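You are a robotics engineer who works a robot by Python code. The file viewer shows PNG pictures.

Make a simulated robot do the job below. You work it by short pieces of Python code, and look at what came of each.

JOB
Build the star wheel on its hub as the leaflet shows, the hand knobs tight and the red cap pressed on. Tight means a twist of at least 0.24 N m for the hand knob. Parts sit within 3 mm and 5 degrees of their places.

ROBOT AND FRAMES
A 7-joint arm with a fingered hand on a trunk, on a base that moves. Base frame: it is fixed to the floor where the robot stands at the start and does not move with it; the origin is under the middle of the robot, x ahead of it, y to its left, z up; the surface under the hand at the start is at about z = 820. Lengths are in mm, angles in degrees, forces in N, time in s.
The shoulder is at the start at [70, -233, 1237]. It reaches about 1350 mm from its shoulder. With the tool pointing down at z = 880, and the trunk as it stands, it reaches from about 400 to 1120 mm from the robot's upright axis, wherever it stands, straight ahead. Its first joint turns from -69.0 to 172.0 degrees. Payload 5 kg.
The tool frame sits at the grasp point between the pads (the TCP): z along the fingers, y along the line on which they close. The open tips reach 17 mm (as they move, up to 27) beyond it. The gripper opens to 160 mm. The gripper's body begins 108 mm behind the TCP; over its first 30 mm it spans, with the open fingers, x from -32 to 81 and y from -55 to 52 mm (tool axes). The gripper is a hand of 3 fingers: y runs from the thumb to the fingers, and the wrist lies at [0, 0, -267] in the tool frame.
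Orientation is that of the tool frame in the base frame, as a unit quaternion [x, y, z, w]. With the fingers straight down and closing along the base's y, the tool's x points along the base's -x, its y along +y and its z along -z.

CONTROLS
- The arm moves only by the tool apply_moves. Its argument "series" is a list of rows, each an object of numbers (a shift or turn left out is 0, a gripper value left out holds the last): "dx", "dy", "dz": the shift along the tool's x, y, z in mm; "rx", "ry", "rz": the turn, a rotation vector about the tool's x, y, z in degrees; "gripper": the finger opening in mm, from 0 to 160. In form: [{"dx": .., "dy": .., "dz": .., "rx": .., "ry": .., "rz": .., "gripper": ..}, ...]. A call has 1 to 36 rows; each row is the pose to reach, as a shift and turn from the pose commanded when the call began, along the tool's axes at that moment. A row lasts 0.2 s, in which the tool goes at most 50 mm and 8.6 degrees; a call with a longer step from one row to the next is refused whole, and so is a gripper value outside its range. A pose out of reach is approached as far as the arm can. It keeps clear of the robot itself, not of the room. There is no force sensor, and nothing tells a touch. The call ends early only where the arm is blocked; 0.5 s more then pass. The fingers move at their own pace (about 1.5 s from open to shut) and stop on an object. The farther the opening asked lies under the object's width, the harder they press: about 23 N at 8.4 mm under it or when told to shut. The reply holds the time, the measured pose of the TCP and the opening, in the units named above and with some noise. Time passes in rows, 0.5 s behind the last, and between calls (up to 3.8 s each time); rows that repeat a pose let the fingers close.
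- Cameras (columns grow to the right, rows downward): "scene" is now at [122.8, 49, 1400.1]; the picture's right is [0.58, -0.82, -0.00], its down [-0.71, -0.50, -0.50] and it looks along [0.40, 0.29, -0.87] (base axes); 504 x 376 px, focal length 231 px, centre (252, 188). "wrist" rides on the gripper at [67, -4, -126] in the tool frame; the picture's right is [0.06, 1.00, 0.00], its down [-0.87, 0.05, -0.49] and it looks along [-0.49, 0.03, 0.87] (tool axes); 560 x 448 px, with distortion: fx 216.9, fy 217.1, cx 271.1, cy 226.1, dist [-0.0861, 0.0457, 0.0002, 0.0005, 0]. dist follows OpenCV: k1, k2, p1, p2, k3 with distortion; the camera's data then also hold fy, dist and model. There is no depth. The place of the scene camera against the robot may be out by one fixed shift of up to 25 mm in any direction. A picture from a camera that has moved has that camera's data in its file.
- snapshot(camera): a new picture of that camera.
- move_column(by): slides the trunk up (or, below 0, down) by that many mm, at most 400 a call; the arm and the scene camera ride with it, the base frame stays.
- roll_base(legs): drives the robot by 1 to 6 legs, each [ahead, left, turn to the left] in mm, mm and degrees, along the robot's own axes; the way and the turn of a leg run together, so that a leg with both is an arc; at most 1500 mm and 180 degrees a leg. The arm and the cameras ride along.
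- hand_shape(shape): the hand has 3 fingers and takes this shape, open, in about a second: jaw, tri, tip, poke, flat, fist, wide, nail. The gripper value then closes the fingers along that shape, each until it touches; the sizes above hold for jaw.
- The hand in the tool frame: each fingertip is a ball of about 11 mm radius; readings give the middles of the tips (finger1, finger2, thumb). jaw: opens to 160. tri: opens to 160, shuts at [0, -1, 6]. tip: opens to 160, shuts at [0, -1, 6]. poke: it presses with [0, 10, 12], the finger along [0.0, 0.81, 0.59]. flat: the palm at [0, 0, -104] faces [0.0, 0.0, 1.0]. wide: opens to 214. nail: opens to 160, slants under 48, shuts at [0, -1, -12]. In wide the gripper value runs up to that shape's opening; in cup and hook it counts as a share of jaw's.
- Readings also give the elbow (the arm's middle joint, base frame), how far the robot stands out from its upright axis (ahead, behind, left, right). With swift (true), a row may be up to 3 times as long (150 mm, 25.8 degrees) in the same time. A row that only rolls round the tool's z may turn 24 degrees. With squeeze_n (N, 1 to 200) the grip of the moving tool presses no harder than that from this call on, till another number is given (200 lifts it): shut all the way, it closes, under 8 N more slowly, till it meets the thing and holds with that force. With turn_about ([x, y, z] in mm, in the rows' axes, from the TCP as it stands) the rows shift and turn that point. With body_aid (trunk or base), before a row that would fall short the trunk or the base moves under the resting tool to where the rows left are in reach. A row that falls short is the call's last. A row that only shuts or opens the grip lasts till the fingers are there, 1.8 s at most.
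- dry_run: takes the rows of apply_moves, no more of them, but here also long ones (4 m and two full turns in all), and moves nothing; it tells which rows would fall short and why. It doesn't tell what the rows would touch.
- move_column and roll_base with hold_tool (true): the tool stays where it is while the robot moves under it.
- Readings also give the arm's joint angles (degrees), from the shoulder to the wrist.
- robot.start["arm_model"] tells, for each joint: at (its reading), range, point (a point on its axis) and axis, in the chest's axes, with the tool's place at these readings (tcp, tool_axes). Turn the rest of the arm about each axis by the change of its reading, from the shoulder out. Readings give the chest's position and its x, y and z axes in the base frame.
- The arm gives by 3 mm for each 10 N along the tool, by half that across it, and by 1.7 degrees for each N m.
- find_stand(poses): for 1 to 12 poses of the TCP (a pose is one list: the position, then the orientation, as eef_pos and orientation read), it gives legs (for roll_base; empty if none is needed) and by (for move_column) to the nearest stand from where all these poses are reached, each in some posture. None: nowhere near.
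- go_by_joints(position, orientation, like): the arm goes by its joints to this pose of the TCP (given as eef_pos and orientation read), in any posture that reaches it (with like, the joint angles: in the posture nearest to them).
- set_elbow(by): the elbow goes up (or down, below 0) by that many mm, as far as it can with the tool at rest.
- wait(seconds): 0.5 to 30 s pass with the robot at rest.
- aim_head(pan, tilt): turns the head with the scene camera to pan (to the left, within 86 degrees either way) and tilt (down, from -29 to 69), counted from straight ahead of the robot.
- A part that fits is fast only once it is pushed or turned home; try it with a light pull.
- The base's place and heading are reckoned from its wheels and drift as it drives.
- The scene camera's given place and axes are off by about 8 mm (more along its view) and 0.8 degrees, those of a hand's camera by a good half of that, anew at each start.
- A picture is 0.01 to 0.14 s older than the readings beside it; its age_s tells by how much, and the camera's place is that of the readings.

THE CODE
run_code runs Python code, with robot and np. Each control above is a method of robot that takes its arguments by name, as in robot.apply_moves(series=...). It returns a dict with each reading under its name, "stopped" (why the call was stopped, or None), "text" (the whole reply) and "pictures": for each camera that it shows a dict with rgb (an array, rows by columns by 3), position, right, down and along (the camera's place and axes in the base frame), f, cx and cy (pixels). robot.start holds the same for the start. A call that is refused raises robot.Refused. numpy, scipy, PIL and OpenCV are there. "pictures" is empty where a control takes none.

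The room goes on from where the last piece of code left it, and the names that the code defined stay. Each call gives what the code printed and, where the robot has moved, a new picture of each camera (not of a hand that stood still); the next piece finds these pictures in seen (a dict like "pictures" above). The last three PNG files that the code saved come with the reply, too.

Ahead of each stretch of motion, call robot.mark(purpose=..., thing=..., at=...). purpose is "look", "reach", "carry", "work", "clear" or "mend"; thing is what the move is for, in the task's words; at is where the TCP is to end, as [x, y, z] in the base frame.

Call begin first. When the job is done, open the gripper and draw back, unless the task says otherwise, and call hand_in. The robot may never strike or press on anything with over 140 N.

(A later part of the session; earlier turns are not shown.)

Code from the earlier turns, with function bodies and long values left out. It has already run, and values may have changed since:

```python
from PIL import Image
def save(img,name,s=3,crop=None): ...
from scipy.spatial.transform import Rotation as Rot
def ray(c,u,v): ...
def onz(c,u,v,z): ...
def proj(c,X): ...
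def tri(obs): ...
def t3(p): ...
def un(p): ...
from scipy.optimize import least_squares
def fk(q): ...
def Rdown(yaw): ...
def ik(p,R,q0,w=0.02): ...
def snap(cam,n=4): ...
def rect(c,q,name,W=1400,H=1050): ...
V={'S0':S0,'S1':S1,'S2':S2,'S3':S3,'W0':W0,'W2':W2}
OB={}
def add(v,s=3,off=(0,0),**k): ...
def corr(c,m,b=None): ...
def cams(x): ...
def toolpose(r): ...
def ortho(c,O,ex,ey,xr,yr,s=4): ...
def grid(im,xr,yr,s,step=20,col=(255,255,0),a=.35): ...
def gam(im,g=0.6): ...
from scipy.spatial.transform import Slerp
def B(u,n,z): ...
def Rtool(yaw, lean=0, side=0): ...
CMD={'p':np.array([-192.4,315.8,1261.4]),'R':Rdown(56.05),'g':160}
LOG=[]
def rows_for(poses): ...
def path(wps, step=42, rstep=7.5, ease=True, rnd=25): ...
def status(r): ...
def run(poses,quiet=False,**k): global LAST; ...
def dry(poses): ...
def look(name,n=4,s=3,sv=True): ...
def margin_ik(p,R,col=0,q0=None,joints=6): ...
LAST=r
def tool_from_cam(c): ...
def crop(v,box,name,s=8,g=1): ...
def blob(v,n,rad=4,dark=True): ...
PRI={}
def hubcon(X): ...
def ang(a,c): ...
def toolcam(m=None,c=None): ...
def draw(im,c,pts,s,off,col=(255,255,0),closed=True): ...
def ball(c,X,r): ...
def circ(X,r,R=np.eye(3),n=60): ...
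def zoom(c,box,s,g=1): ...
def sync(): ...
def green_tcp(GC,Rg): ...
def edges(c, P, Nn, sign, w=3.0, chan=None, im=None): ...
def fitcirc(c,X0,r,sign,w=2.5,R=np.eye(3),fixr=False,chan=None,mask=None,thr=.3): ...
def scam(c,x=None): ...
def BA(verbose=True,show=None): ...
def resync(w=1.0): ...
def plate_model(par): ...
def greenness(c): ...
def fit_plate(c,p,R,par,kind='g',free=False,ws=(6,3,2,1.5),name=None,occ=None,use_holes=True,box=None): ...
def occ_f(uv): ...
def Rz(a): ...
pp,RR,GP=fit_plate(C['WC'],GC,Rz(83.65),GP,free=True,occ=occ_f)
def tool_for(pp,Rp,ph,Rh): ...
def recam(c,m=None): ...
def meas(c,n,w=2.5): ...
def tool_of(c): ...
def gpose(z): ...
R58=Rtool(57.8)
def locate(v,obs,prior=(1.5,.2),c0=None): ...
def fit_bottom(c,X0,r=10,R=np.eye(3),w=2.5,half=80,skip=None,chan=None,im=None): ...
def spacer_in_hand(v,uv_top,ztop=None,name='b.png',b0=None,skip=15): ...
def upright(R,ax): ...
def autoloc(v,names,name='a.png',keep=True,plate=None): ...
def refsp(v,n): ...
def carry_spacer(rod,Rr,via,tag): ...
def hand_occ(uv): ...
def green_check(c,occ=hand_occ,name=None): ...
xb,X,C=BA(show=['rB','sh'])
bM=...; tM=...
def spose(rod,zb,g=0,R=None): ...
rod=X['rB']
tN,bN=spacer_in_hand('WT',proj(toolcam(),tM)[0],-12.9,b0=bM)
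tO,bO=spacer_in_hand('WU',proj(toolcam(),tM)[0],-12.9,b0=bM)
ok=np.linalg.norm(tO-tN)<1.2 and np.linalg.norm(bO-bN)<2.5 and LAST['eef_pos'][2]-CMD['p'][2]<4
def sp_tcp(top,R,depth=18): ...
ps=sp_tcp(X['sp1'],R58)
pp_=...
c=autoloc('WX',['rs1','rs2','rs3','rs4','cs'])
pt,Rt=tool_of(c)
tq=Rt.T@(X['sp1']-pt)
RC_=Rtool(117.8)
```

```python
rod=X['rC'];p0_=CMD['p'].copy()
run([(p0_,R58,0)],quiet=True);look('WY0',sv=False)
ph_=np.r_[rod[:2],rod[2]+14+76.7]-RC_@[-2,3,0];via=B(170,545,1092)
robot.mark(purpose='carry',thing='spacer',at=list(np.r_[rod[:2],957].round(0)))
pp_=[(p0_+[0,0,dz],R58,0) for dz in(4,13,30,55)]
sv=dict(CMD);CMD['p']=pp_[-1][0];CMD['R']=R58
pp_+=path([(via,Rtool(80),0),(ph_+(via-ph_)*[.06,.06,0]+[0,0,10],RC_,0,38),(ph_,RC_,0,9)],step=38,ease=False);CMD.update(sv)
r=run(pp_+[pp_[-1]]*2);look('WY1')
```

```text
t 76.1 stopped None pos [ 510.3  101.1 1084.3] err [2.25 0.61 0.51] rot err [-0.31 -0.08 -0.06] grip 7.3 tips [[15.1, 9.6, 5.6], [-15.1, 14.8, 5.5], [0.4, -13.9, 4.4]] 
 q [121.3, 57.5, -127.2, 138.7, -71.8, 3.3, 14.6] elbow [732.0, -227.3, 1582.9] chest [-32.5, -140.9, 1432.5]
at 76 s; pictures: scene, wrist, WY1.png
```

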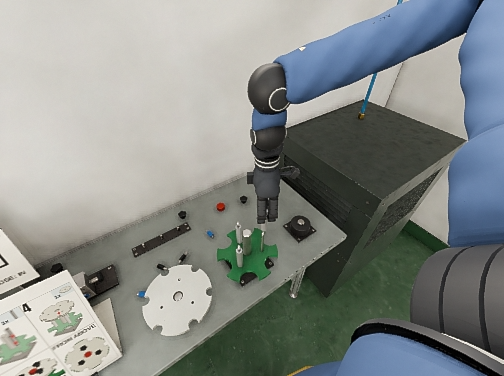

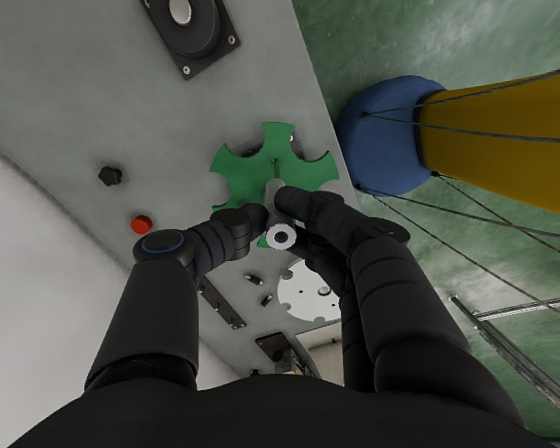

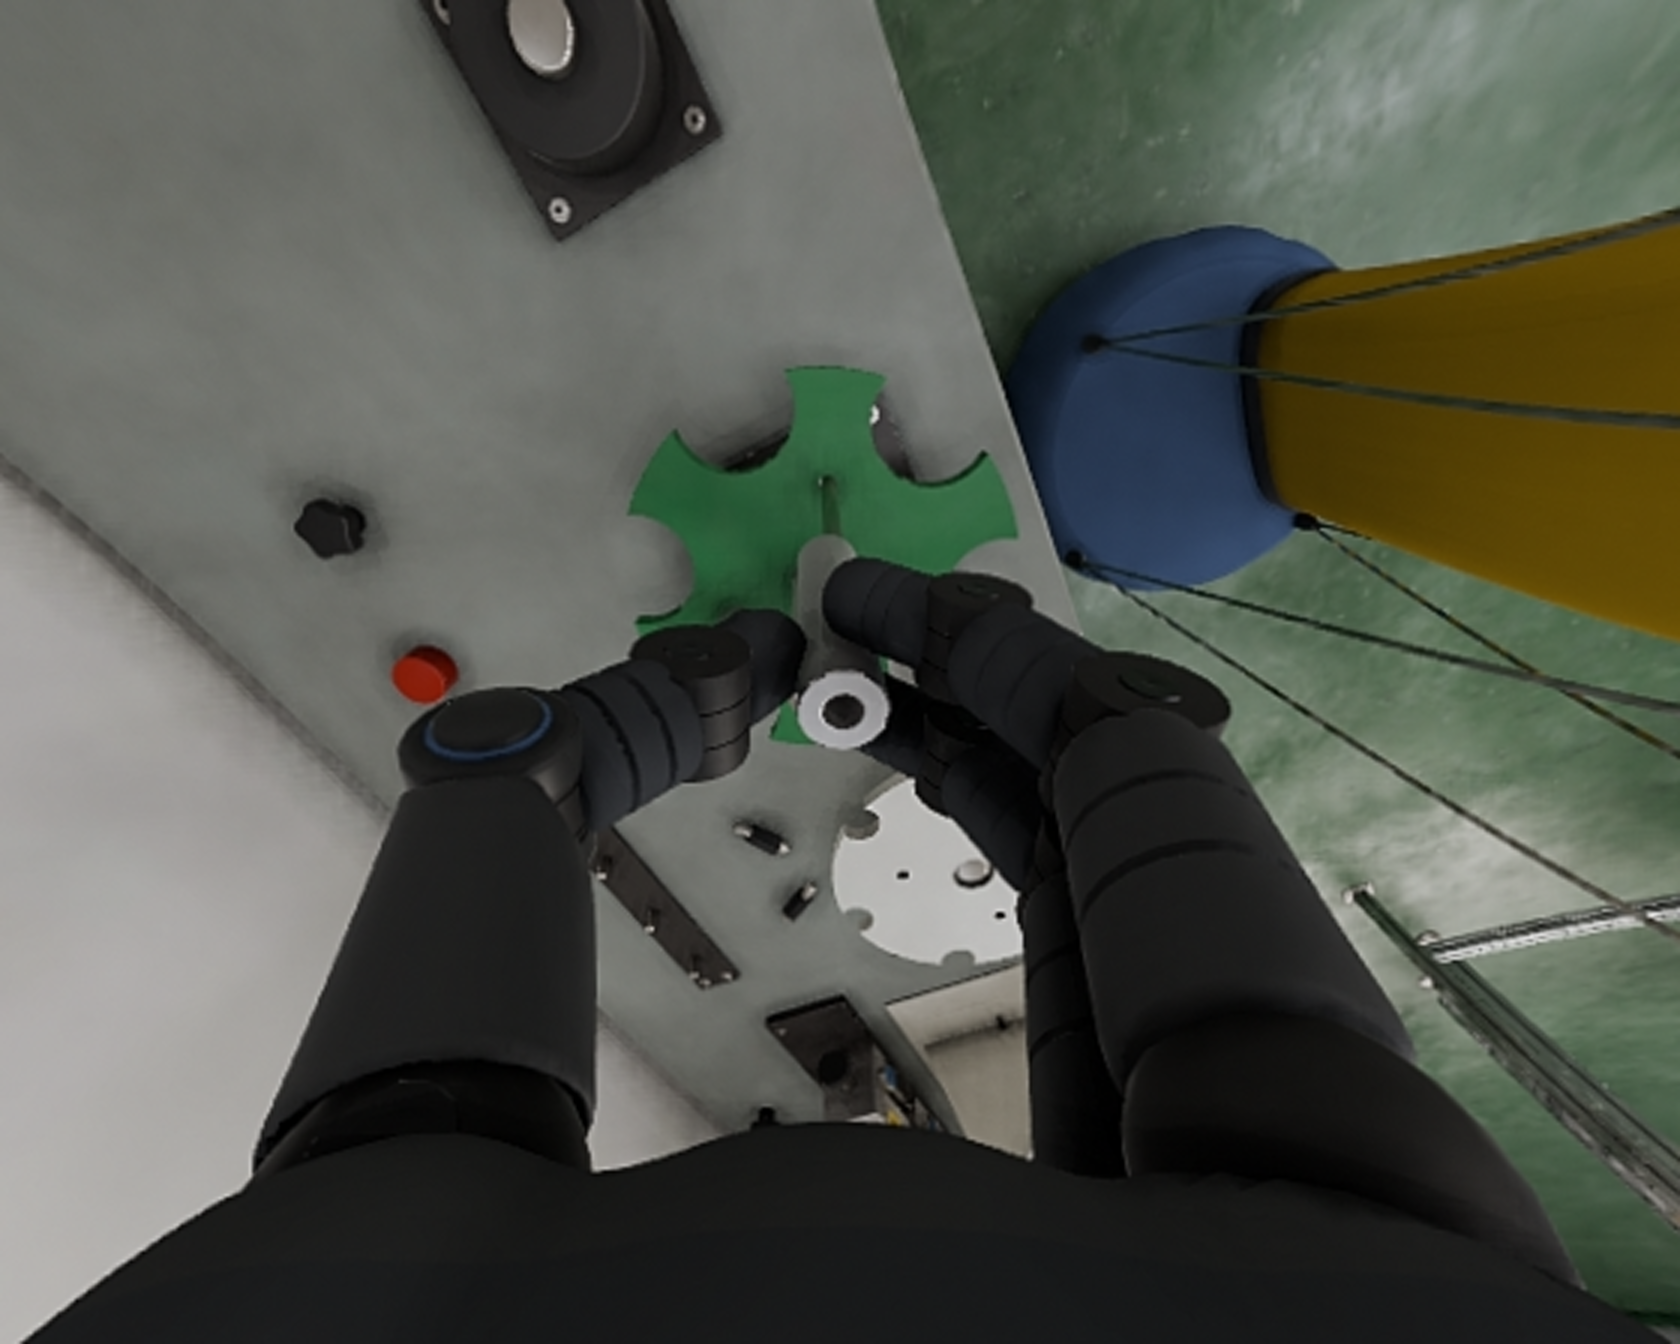

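```python
add('WY1',gs1=(560,210),gs2=(694,119),wA=(903,875),wC=(1000,915),k1=(323,531),cap=(419,677))
blob('WY1','wA',3);blob('WY1','wC',3);PRI['WY1']=[1,1,1,.15,.15,.15]
add('WX',k2=(312,703),k3=(1529,815))
xb,X,C=BA(show=['rA','rB','rC','sh','k1','k2','k3','cap'])
gs=[green_check(C[v],occ=lambda uv:uv[:,1]>172) for v in('WM','WN','WP')]
GPOS=np.mean([g[0] for g in gs],0);GROT=Rz(np.mean([Rot.from_matrix(g[1]).as_euler('zyx',degrees=True)[0] for g in gs]))
def loc_plate(v,obs,P0,R0_,par,kind,occ,prior=(1.2,.15),c0=None,wp=.35):
    c=recam(V[v]) if c0 is None else c0;x=np.zeros(6)
    P,Nn,K=plate_model(par);Pw=P0+P@R0_.T;Nw=Nn@R0_.T;edges.axis=np.array([0,0,1.])
    im=greenness(c) if kind=='g' else c['rgb'].astype(np.float32)@np.float32([.2,.6,.2])
    Q=np.array([X[n] for n in obs]).reshape(-1,3);uvq=np.array([obs[n] for n in obs]).reshape(-1,2)
    for w in(4,2,1.5):
        cc=corr(c,x);uv=proj(cc,Pw)
        vis=(K==0)&(((cc['position']-Pw)*Nw).sum(1)<-3)&(uv[:,0]>6)&(uv[:,0]<554)&(uv[:,1]>6)&~occ(uv)
        e,n,g=edges(cc,Pw,Nw,-1,w,im=im);ok=vis&(g>4)
        def f(x):
            cc=corr(c,x);return np.r_[((proj(cc,Pw[ok])-e[ok])*n[ok]).sum(1)/wp,((proj(cc,Q)-uvq)/.25).ravel() if len(Q) else [],x[:3]/prior[0],x[3:]/prior[1]]
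        s=least_squares(f,x,loss='soft_l1',f_scale=1.5);x=s.x
    k=ok.sum();print(' loc',v,x,'n',k,'med',(np.median(np.abs(s.fun[:k]))*wp).round(2),dict(zip(obs,np.abs(s.fun[k:k+2*len(obs)].reshape(-1,2)*.25).max(1).round(2).tolist())))
    C[v]=corr(c,x);return C[v]
def vobs(v): return {n:p for (vv,n),p in OB.items() if vv==v and n in X and n not in('k1','k2','k3','cap')}
c=loc_plate('WY1',vobs('WY1'),GPOS,GROT,GP,'g',lambda uv:((uv[:,1]>180)&(uv[:,0]>262))|(uv[:,1]>200))
tM,bM=spacer_in_hand('WY1',t3((843,710)),-11.4,b0=np.array([-2,1.5,76.6]))
pt,Rt=tool_of(c);print(pt-CMD['p'],np.degrees(Rot.from_matrix(Rt@CMD['R'].T).as_rotvec()));rod=X['rC']
print('bottom world',pt+Rt@bM,'top',pt+Rt@tM,'rod',rod)
```

```text
cost 132.17181167942277 scene [-8.67  9.38  8.74 -0.58 -0.42 -0.21] [ 1.59  6.24 -1.2 ] wrist [-2.04 -3.39 -5.48 -0.34 -0.09 -0.13] +- [0.52 1.36 2.44 0.06 0.06 0.08] base [-3.34  2.16  0.55]
W0 [ 0.17  0.94 -0.04 -0.13  0.04 -0.02]
W2 [ 0.3   0.19 -0.59 -0.05 -0.06  0.07]
WA [-0.93 -1.67 -0.29  0.04  0.04 -0.02]
WB [ 0.07 -1.17  1.2   0.    0.01 -0.13]
WC [-0.25 -0.25  0.51  0.04 -0.02  0.02]
WG [ 1.35  0.57  0.    0.04 -0.02 -0.06]
WH [ 0.04  0.84 -0.2  -0.03 -0.01 -0.06]
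WI [-0.13  0.14 -0.3  -0.11  0.04 -0.04]
WK [0.06 0.57 0.3  0.06 0.02 0.12]
WL [ 0.07  0.57 -0.01 -0.04  0.01  0.02]
WM [-0.42 -0.01 -0.81 -0.14  0.1   0.01]
WN [-0.19  0.48  1.11  0.12 -0.02  0.04]
WP [-0.2  -0.02  0.31  0.05 -0.12  0.03]
WQ [-0.94 -0.68  0.35 -0.06 -0.05  0.09]
WS1 [-0.06  0.18  0.97 -0.01  0.08 -0.03]
WT [ 0.96 -0.32  0.18  0.    0.07 -0.03]
WW [ 0.72 -0.36 -1.23  0.04 -0.05  0.13]
WX [-0.14  0.64 -1.17 -0.   -0.08 -0.06]
WY1 [ 0.22 -0.73 -0.61  0.18  0.01  0.02]
cap [669.43 365.06 834.57] [385.69 657.62 834.57] sd [1.1 0.9 3.1] {'W0': 0.7, 'W2': 1.5, 'WA': 0.1, 'WB': 0.2, 'WK': 0.7, 'WP': 0.6, 'WY1': 0.9}
k1 [745.13 286.5  840.37] [491.02 629.27 840.37] sd [1.1 1.2 2.9] {'W0': 0.5, 'W2': 0.8, 'WB': 0.3, 'WC': 0.6, 'WY1': 0.6}
k2 [557.86 490.6  840.33] [225.42 707.74 840.33] sd [0.9 0.8 2.9] {'W0': 0.3, 'WA': 0.4, 'WB': 0.2, 'WG': 0.6, 'WK': 1.4, 'WP': 0.6, 'WQ': 0.4, 'WW': 0.5, 'WX': 0.7}
k3 [176.05 754.41 840.35] [-237.65  737.19  840.35] sd [1.3 1.6 2.9] {'W0': 0.2, 'WB': 1.9, 'WW': 0.4, 'WX': 0.4}
rA [507.39 191.96 993.07] [335.98 425.82 993.07] sd [0.6 0.6 2.8] {'W0': 0.4, 'WA': 0.1, 'WB': 0.4, 'WH': 0.3, 'WP': 0.1}
rB [426.02 149.31 993.13] [288.2  347.36 993.13] sd [0.6 0.6 2.8] {'WA': 0.2, 'WB': 0.3, 'WI': 0.3, 'WH': 0.3, 'WM': 0.1, 'WN': 0.3, 'WP': 0.3}
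rC [503.73 100.35 993.04] [380.01 345.42 993.04] sd [0.6 0.6 2.8] {'WA': 0.4, 'WB': 0.0, 'WI': 0.1, 'WH': 0.2, 'WM': 0.5, 'WN': 0.2, 'WP': 0.3}
sh [478.88 146.91 998.06] [334.74 372.53 998.06] sd [0.6 0.6 2.8] {'WA': 0.2, 'WB': 0.0, 'WG': 0.2, 'WH': 0.3, 'WM': 0.2, 'WP': 0.1}
fit n 155 med 0.078 par [107.99  99.93  31.34   4.56  15.43]
green [479.83 147.21 879.69] [57.55 -0.05  0.09]
fit n 154 med 0.077 par [107.99  99.93  31.34   4.56  15.43]
green [479.63 147.07 879.82] [57.48 -0.01  0.08]
fit n 80 med 0.098 par [107.99  99.93  31.34   4.56  15.43]
green [479.71 147.29 879.98] [57.54  0.02  0.13]
 loc WY1 [ 0.16 -1.76 -0.67  0.08 -0.    0.07] n 51 med 0.11 {'gs1': 0.41, 'gs2': 0.12, 'wA': 0.19, 'wC': 0.12}
top r 9.782439282766381 0.28999064177692346 4.451258099665224 0.11398547929778197 [ -2.58   4.15 -11.4 ]
bottom [-0.8   1.74 76.6 ] 0.04 25
[ 1.77 -0.35  0.6 ] [-0.43  0.03  0.08]
bottom world [ 507.88   99.45 1007.8 ] top [ 504.95  100.56 1095.79] rod [503.73 100.35 993.04]
at 76 s; pictures: b.png
```

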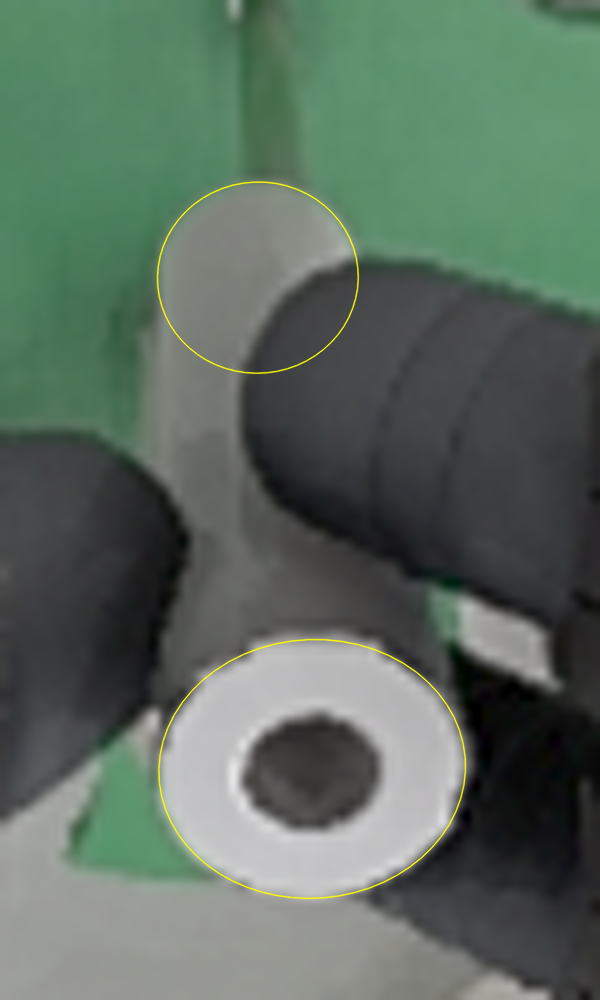

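```python
bT=bM.copy();Rs=upright(Rt,tM-bT);CMD['p'],CMD['R']=pt,Rt
sl=Slerp([0,1],Rot.from_matrix([Rt,Rs]))
r=run([spose(rod,1003,R=sl(.7).as_matrix())]+[spose(rod,z) for z in(999.5,997.5,997.5)]);look('WZ',sv=False)
c=autoloc('WZ',['gs1','gs2','wA','wC'])
c=loc_plate('WZ',vobs('WZ'),GPOS,GROT,GP,'g',lambda uv:((uv[:,1]>180)&(uv[:,0]>262))|(uv[:,1]>200))
tN,bN=spacer_in_hand('WZ',proj(toolcam(),tM)[0],-11.4,b0=bM)
pt,Rt=tool_of(c);print(pt-CMD['p'],np.degrees(Rot.from_matrix(Rt@CMD['R'].T).as_rotvec()))
print('bottom world',pt+Rt@bN,'top',pt+Rt@tN,'rod',rod)
box=(250,140,310,240);im=zoom(c,box,10,.6)
for z in(993,970,880): draw(im,c,circ(np.r_[rod[:2],z],4),10,box[:2])
Image.fromarray(im).save('b.png')
```

```text
t 77.2 stopped None pos [ 508.3  101.1 1074.6] err [0.09 1.03 0.61] rot err [0.38 0.07 0.1 ] grip 7.7 tips [[15.1, 9.6, 5.6], [-15.1, 14.8, 5.5], [0.4, -13.9, 4.4]] 
 q [120.4, 59.1, -127.9, 138.2, -69.8, 2.8, 12.5] elbow [733.8, -238.0, 1571.7] chest [-32.4, -140.8, 1432.3]
 locate WZ [ 0.2  -0.14 -0.28  0.06  0.   -0.01] res {'gs1': 0.16, 'gs2': 0.16, 'wA': 0.06, 'wC': 0.04}
 locate WZ [ 0.2  -0.14 -0.29  0.06  0.   -0.01] res {'gs1': 0.16, 'gs2': 0.16, 'wA': 0.06, 'wC': 0.04}
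 loc WZ [-0.14 -0.51 -0.23  0.02  0.01  0.04] n 54 med 0.09 {'gs1': 0.18, 'gs2': 0.16, 'wA': 0.14, 'wC': 0.2}
top r 9.7844203107387 0.27270264757429796 4.4274691960352435 0.10508097587751287 [ -2.58   4.17 -11.4 ]
bottom [-0.81  1.81 76.6 ] 0.03 25
[-0.2   0.13 -0.93] [0.4  0.14 0.09]
bottom world [503.27 100.99 996.59] top [ 503.54  100.39 1084.64] rod [503.73 100.35 993.04]
at 77 s; pictures: scene, wrist, a.png, b.png
```

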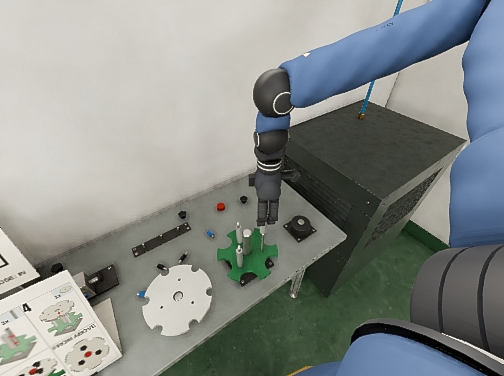

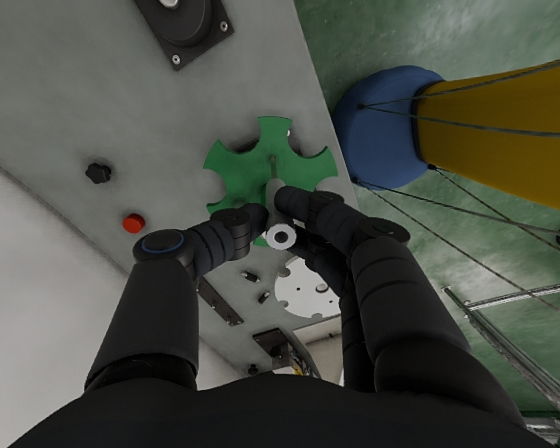

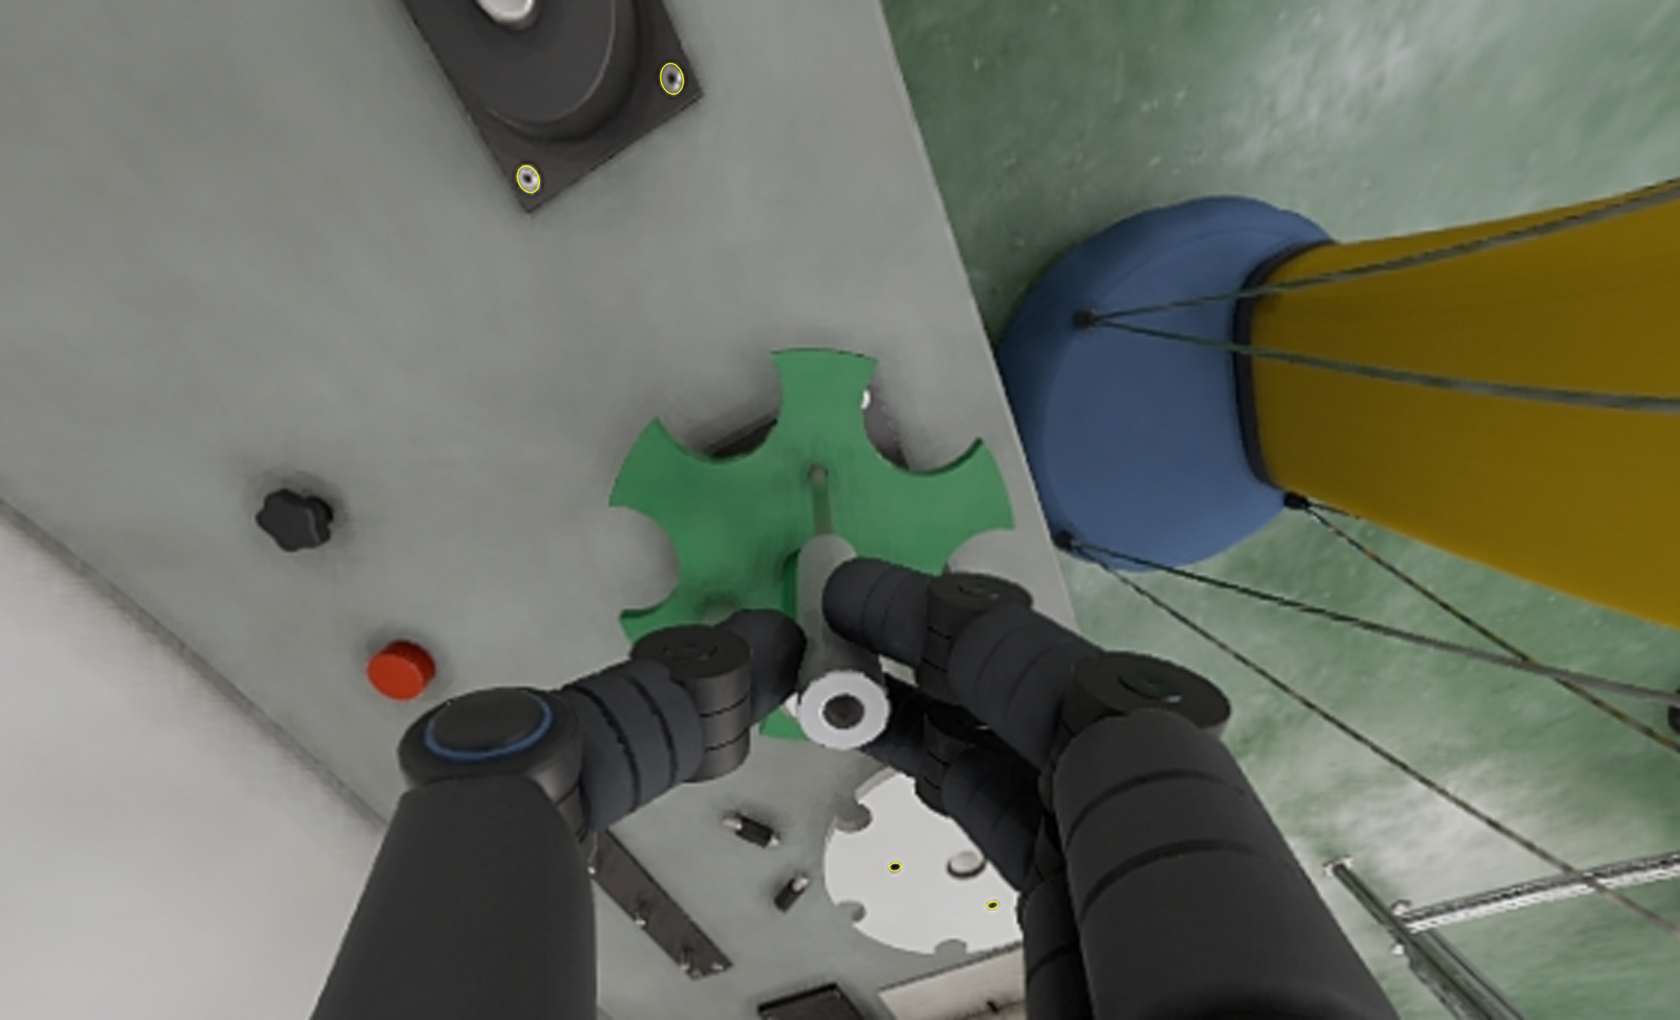

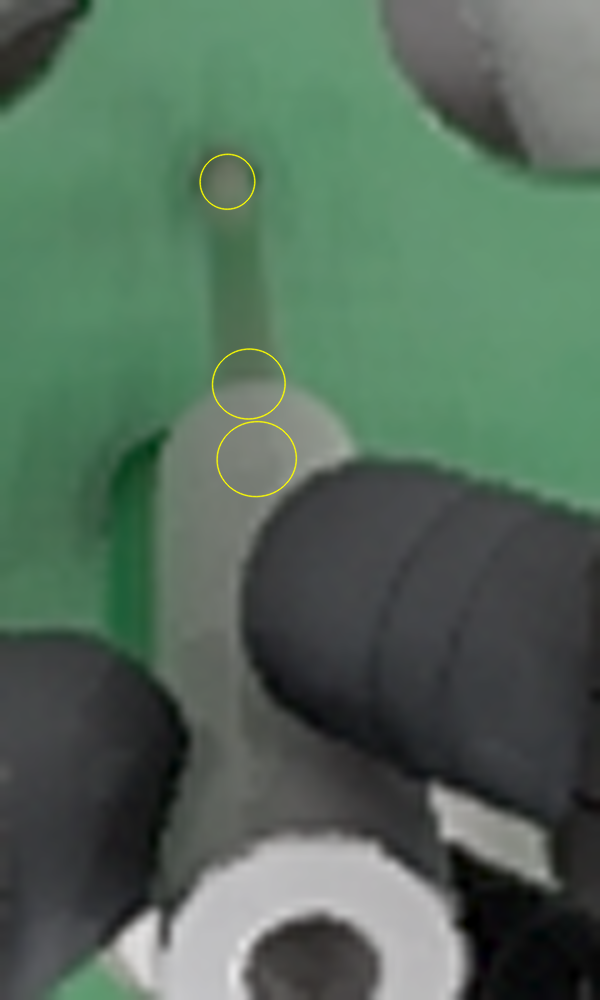

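```python
CMD['p'],CMD['R']=pt,Rt;Rs=Slerp([0,1],Rot.from_matrix([Rt,Rs]))(.4).as_matrix()
r=run([spose(rod,z) for z in(995.3,993,990,985,977)]);look('Wa',sv=False)
tO,bO=spacer_in_hand('Wa',proj(toolcam(),tM)[0],-11.4,b0=bM)
ok=np.linalg.norm(tO-tN)<1.2 and np.linalg.norm(bO-bN)<2.5 and LAST['eef_pos'][2]-CMD['p'][2]<4
print(ok)
if ok:
    r=run([spose(rod,z) for z in(967,951,931,911,896,887,882,880)]);look('Wb')
WC_=sum(X['w'+j] for j in 'ABC')/3;WA_=np.mean([ang(X['wA'],WC_),ang(X['wB'],WC_)+120,ang(X['wC'],WC_)-120])
WP=np.array([105.5,100,13.2,4.3,15.3])
for v in('WA','WM'):
    pw,Rw,WP_=fit_plate(C[v],WC_,Rz(WA_),WP,kind='w',free=True,ws=(3,2,1.5),occ=lambda uv:uv[:,1]>185,name='a.png',box=(260,10,560,230));print(pw,Rot.from_matrix(Rw).as_euler('zyx',degrees=True))
    if v=='WA': WP=WP_
```

```text
t 78.7 stopped None pos [ 507.2  102.4 1058.2] err [-1.12  2.65  4.72] rot err [0.1  0.15 0.05] grip 7.7 tips [[14.4, 9.6, 5.4], [-15.1, 14.8, 5.5], [-0.2, -14.0, 2.9]] 
 q [118.2, 58.7, -128.8, 137.4, -68.4, 0.4, 11.8] elbow [739.8, -232.2, 1570.0] chest [-34.0, -141.4, 1439.0]
top r 9.837618918220018 0.3194586779607995 4.472222052439019 0.11057392886383004 [ -4.01   4.91 -11.4 ]
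bottom [-0.    1.56 76.6 ] 0.06 26
False
fit n 206 med 0.094 par [104.8   99.57  14.11   4.24  15.2 ]
[259.66 285.98 868.44] [31.73  0.04  0.11]
fit n 186 med 0.092 par [105.01  99.82  14.15   4.28  15.17]
[259.45 286.2  868.12] [31.69  0.04  0.21]
at 79 s; pictures: scene, wrist, b.png, a.png
```

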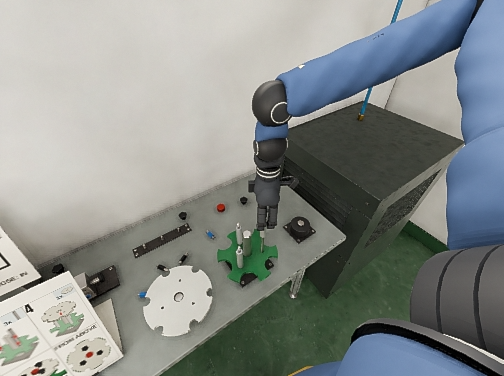

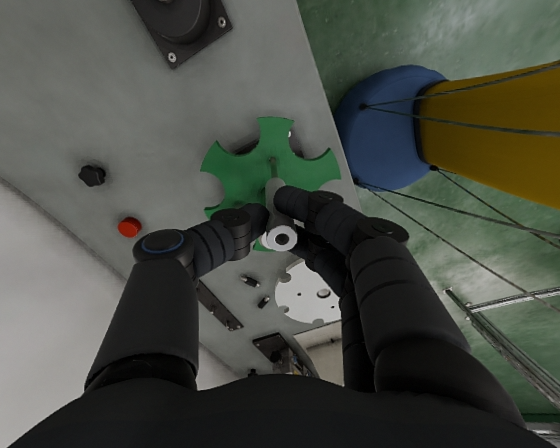

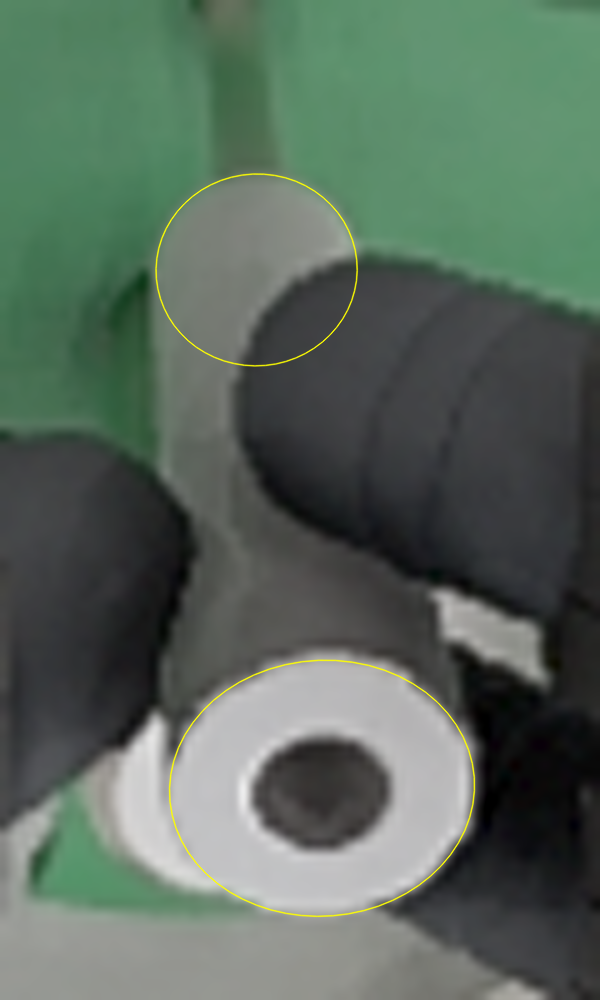

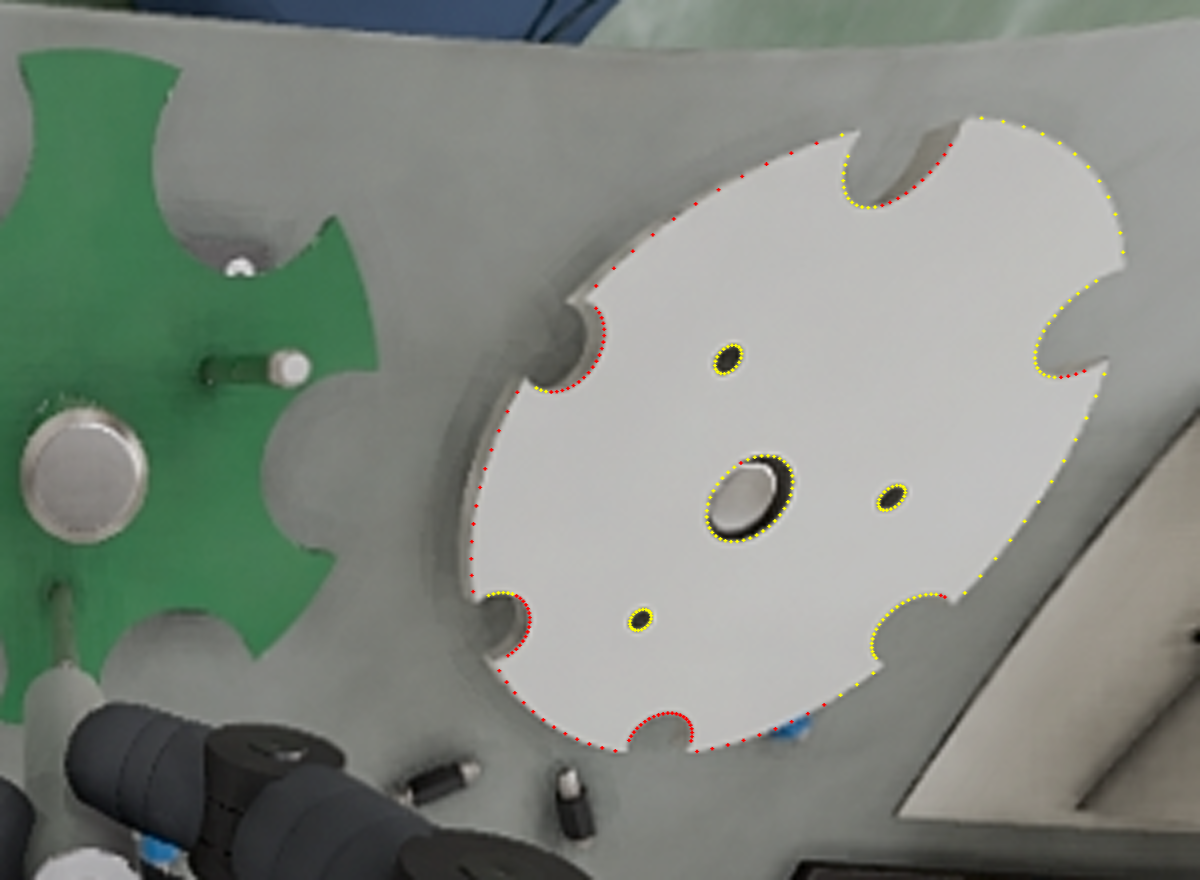

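```python
c=autoloc('Wa',['gs1','gs2','wA','wC'],keep=False)
c=loc_plate('Wa',{},GPOS,GROT,GP,'g',lambda uv:((uv[:,1]>180)&(uv[:,0]>262))|(uv[:,1]>200),c0=c,prior=(.7,.08))
pt,Rt=tool_of(c);print(pt-CMD['p'],np.degrees(Rot.from_matrix(Rt@CMD['R'].T).as_rotvec()),sync()[0]-CMD['p'])
print('bottom world',pt+Rt@bO,'top',pt+Rt@tO,'rod',rod)
print([ (l[1]['clock'],l[1]['chest position']) for l in LOG[-12:]])
```

```text
locate Wa [ 1.38 -0.7   0.39  0.14  0.04  0.09] res {'gs1': 0.16, 'gs2': 0.25, 'wA': 0.09, 'wC': 0.03}
 locate Wa [ 1.38 -0.7   0.39  0.14  0.04  0.09] res {'gs1': 0.16, 'gs2': 0.25, 'wA': 0.09, 'wC': 0.03}
 loc Wa [ 0.07  0.04  0.01 -0.   -0.05  0.12] n 52 med 0.1 {}
[-0.52  1.43  4.47] [ 0.03  0.06 -0.03] [0.38 2.76 5.29]
bottom world [503.65 101.21 981.45] top [ 502.    102.32 1069.58] rod [503.73 100.35 993.04]
[(55.2, [-33.0, -135.7, 1442.1]), (59.0, [-32.9, -139.3, 1441.6]), (60.1, [-32.8, -138.9, 1441.6]), (61.6, [-32.4, -139.1, 1441.5]), (63.6, [-32.2, -140.2, 1437.2]), (64.8, [-32.3, -140.2, 1437.1]), (68.4, [-33.5, -136.5, 1432.2]), (69.7, [-33.4, -136.4, 1432.2]), (71.4, [-33.4, -136.3, 1432.2]), (76.1, [-32.5, -140.9, 1432.5]), (77.2, [-32.4, -140.8, 1432.3]), (78.7, [-34.0, -141.4, 1439.0])]
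at 79 s; pictures: a.png
```

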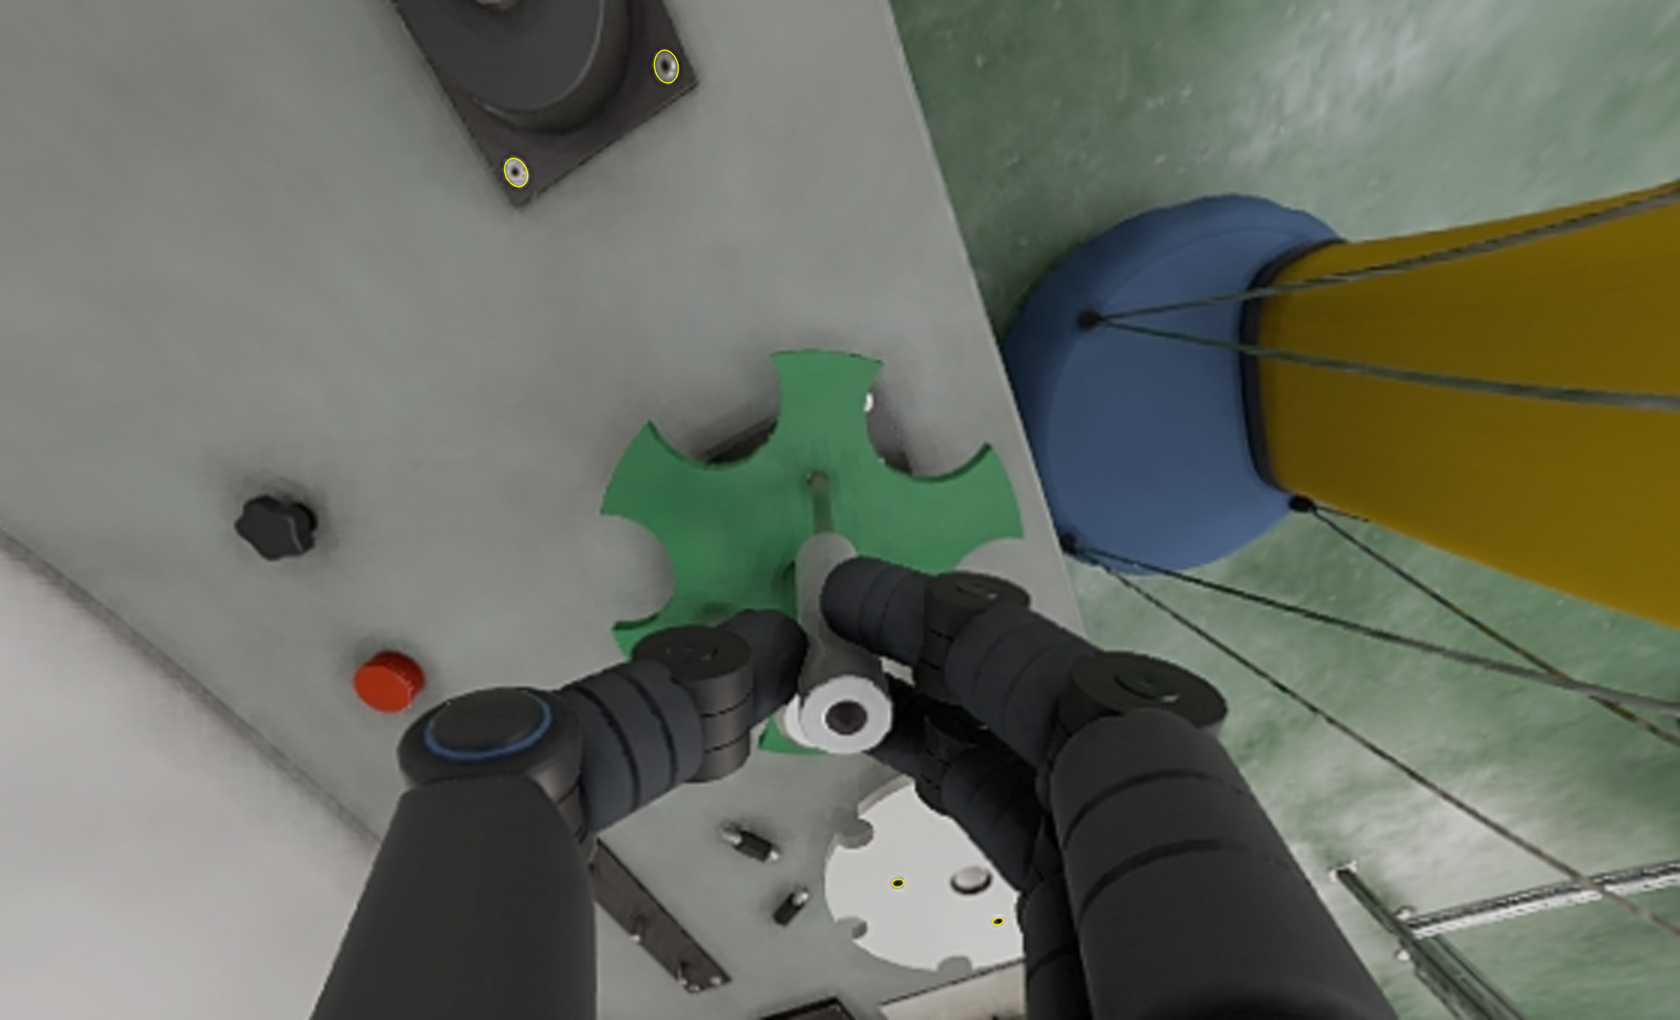

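```python
r=run([spose(rod,z) for z in(974,969,961,951)]);look('Wa2',sv=False)
tO,bO=spacer_in_hand('Wa2',proj(toolcam(),tM)[0],-11.4,b0=bM)
if LAST['eef_pos'][2]-CMD['p'][2]<3.5 and np.linalg.norm(tO-tN)<2.5:
    r=run([spose(rod,z) for z in(942,927,910,896,887,882,880)]);look('Wb')
```

```text
t 79.9 stopped None pos [ 508.2   99.3 1028.2] err [-0.12 -0.45  0.72] rot err [ 0.2   0.09 -0.11] grip 7.0 tips [[15.2, 10.0, 6.1], [-15.1, 14.8, 5.5], [-0.2, -14.0, 2.9]] 
 q [111.1, 59.5, -125.8, 136.4, -68.8, -4.0, 10.6] elbow [746.7, -224.5, 1536.7] chest [-30.8, -141.5, 1444.4]
top r 9.903533832028666 0.3141896290226355 4.420670311269791 0.0903672776054046 [ -2.62   4.99 -11.4 ]
bottom [-1.07  1.04 76.6 ] 0.07 26
t 81.5 stopped None pos [508.3 100.4 957.8] err [-0.02  0.65  1.32] rot err [ 0.02 -0.21  0.05] grip 6.9 tips [[14.9, 8.7, 5.8], [-15.1, 14.8, 5.5], [0.3, -14.0, 3.5]] 
 q [99.9, 58.9, -123.7, 132.5, -66.2, -11.9, 7.3] elbow [754.7, -214.1, 1486.0] chest [-32.3, -139.8, 1452.2]
at 82 s; pictures: scene, wrist, b.png, Wb.png
```

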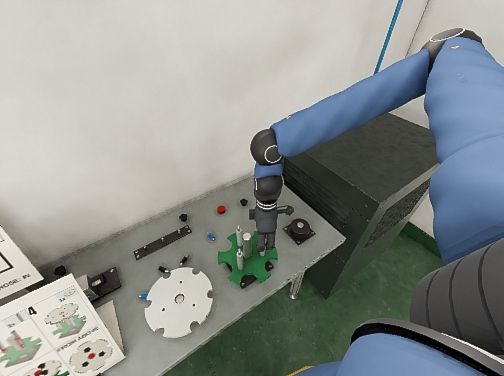

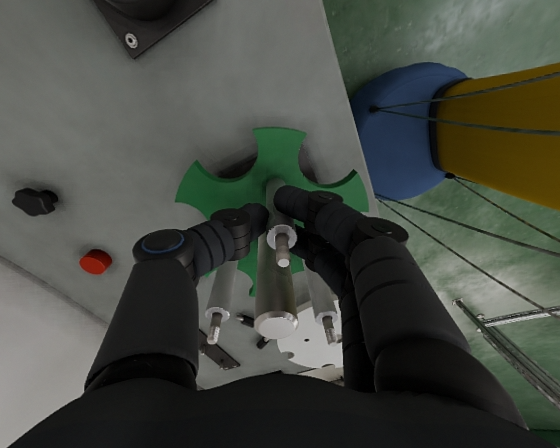

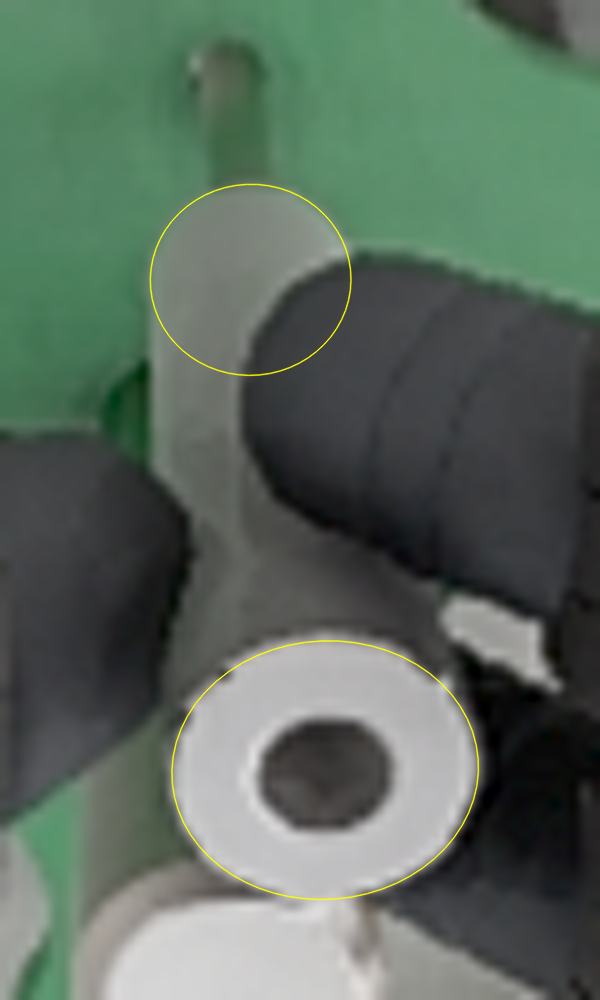

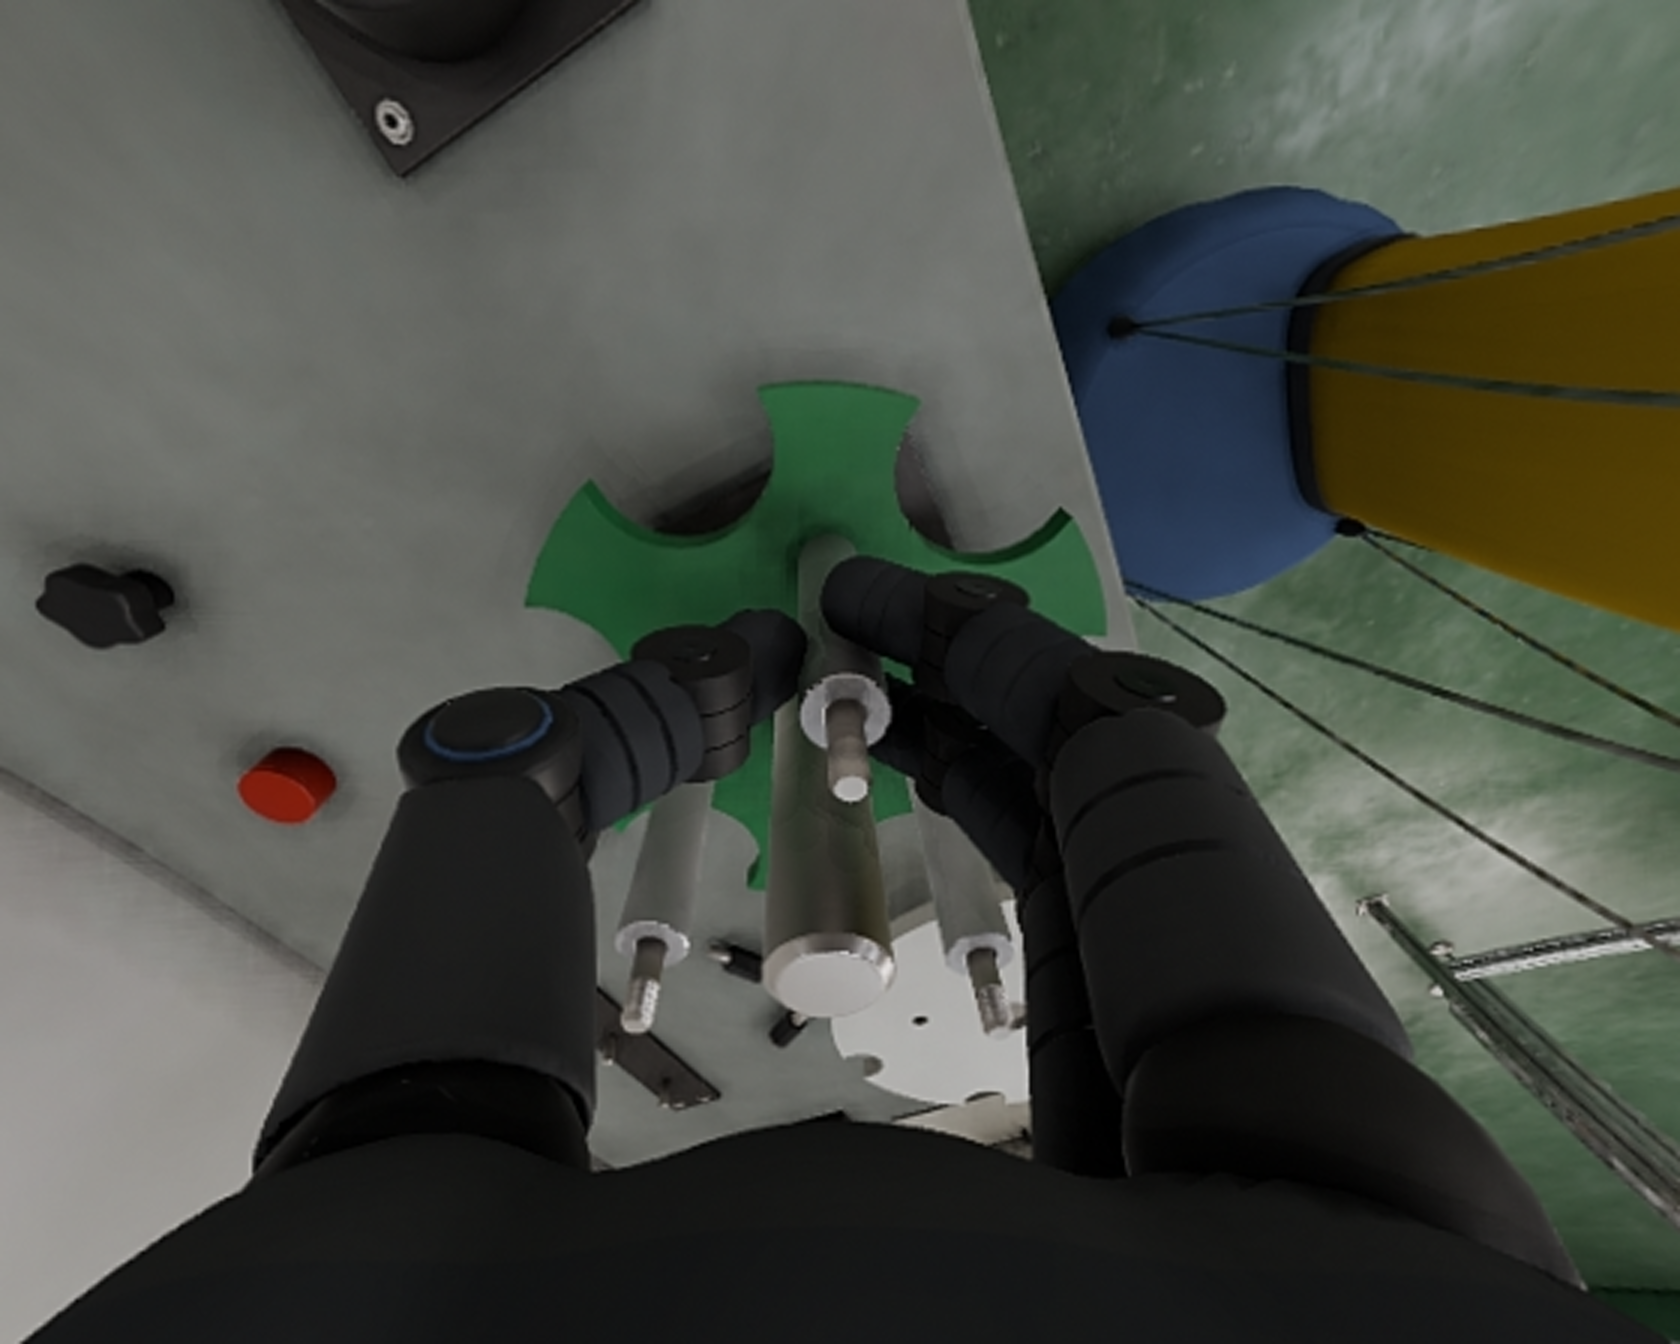

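```python
add('Wb',k1=(92,607),cap=(283,791),gs1=(394,121),rA=(637,1021),rC=(850,788),sh=(826,985),wA=(921,1020));PRI['Wb']=[1,1,1,.15,.15,.15]
robot.mark(purpose='clear',thing='spacer',at=list((CMD['p']+[0,0,58]).round(0)))
r=robot.hand_shape(shape='wide');LAST=r;status(r);CMD['g']=214
WPOS=np.array([259.6,286.05,868.4]);WA_=31.7
Rw=Rtool(WA_)
pw=np.r_[WPOS[:2],WPOS[2]-6.8]+9.5*Rw[:,1]+1.2*Rw[:,0]
robot.mark(purpose='reach',thing='white top plate',at=list(pw.round(0)))
pp_=path([(CMD['p']+[0,0,40],Rtool(116),214,25),(B(350,350,1018),Rtool(108),214),(B(150,372,1005),Rtool(48),214),(pw+[4,-3,70],Rw,214),(pw+[0,0,40],Rw,214,12)])
dry(pp_+[(pw,Rw,214)])
r=run(pp_+[pp_[-1]]);look('Wc')
```

```text
t 82.4 stopped None pos [508.1  99.9 955.9] err [-0.22  0.15 -0.58] rot err [-0.02 -0.05  0.05] grip 164.0 tips [[15.5, 109.9, -5.1], [-14.7, 113.3, -7.6], [0.0, -113.4, -10.5]] 
 q [99.8, 59.0, -123.7, 132.4, -66.2, -11.9, 7.2] elbow [752.4, -210.5, 1485.5] chest [-32.1, -140.2, 1452.1]
every row is in reach
fingertips at the last pose, as now bent (base frame): [[182.0, 383.0, 867.0], [206.0, 401.0, 869.0], [315.0, 197.0, 872.0]]
t 86.3 stopped None pos [252.7 296.6 900.2] err [-0.89  3.1  -1.4 ] rot err [-0.28  0.16 -0.01] grip 212.8 tips [[14.9, 117.7, -11.6], [-15.6, 118.5, -12.0], [-0.1, -119.5, -14.6]] 
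 q [88.0, 18.6, -115.2, 120.5, -68.5, -14.4, 123.9] elbow [616.6, 156.3, 1423.9] chest [-34.0, -136.5, 1457.3]
at 86 s; pictures: scene, wrist, Wc.png
```

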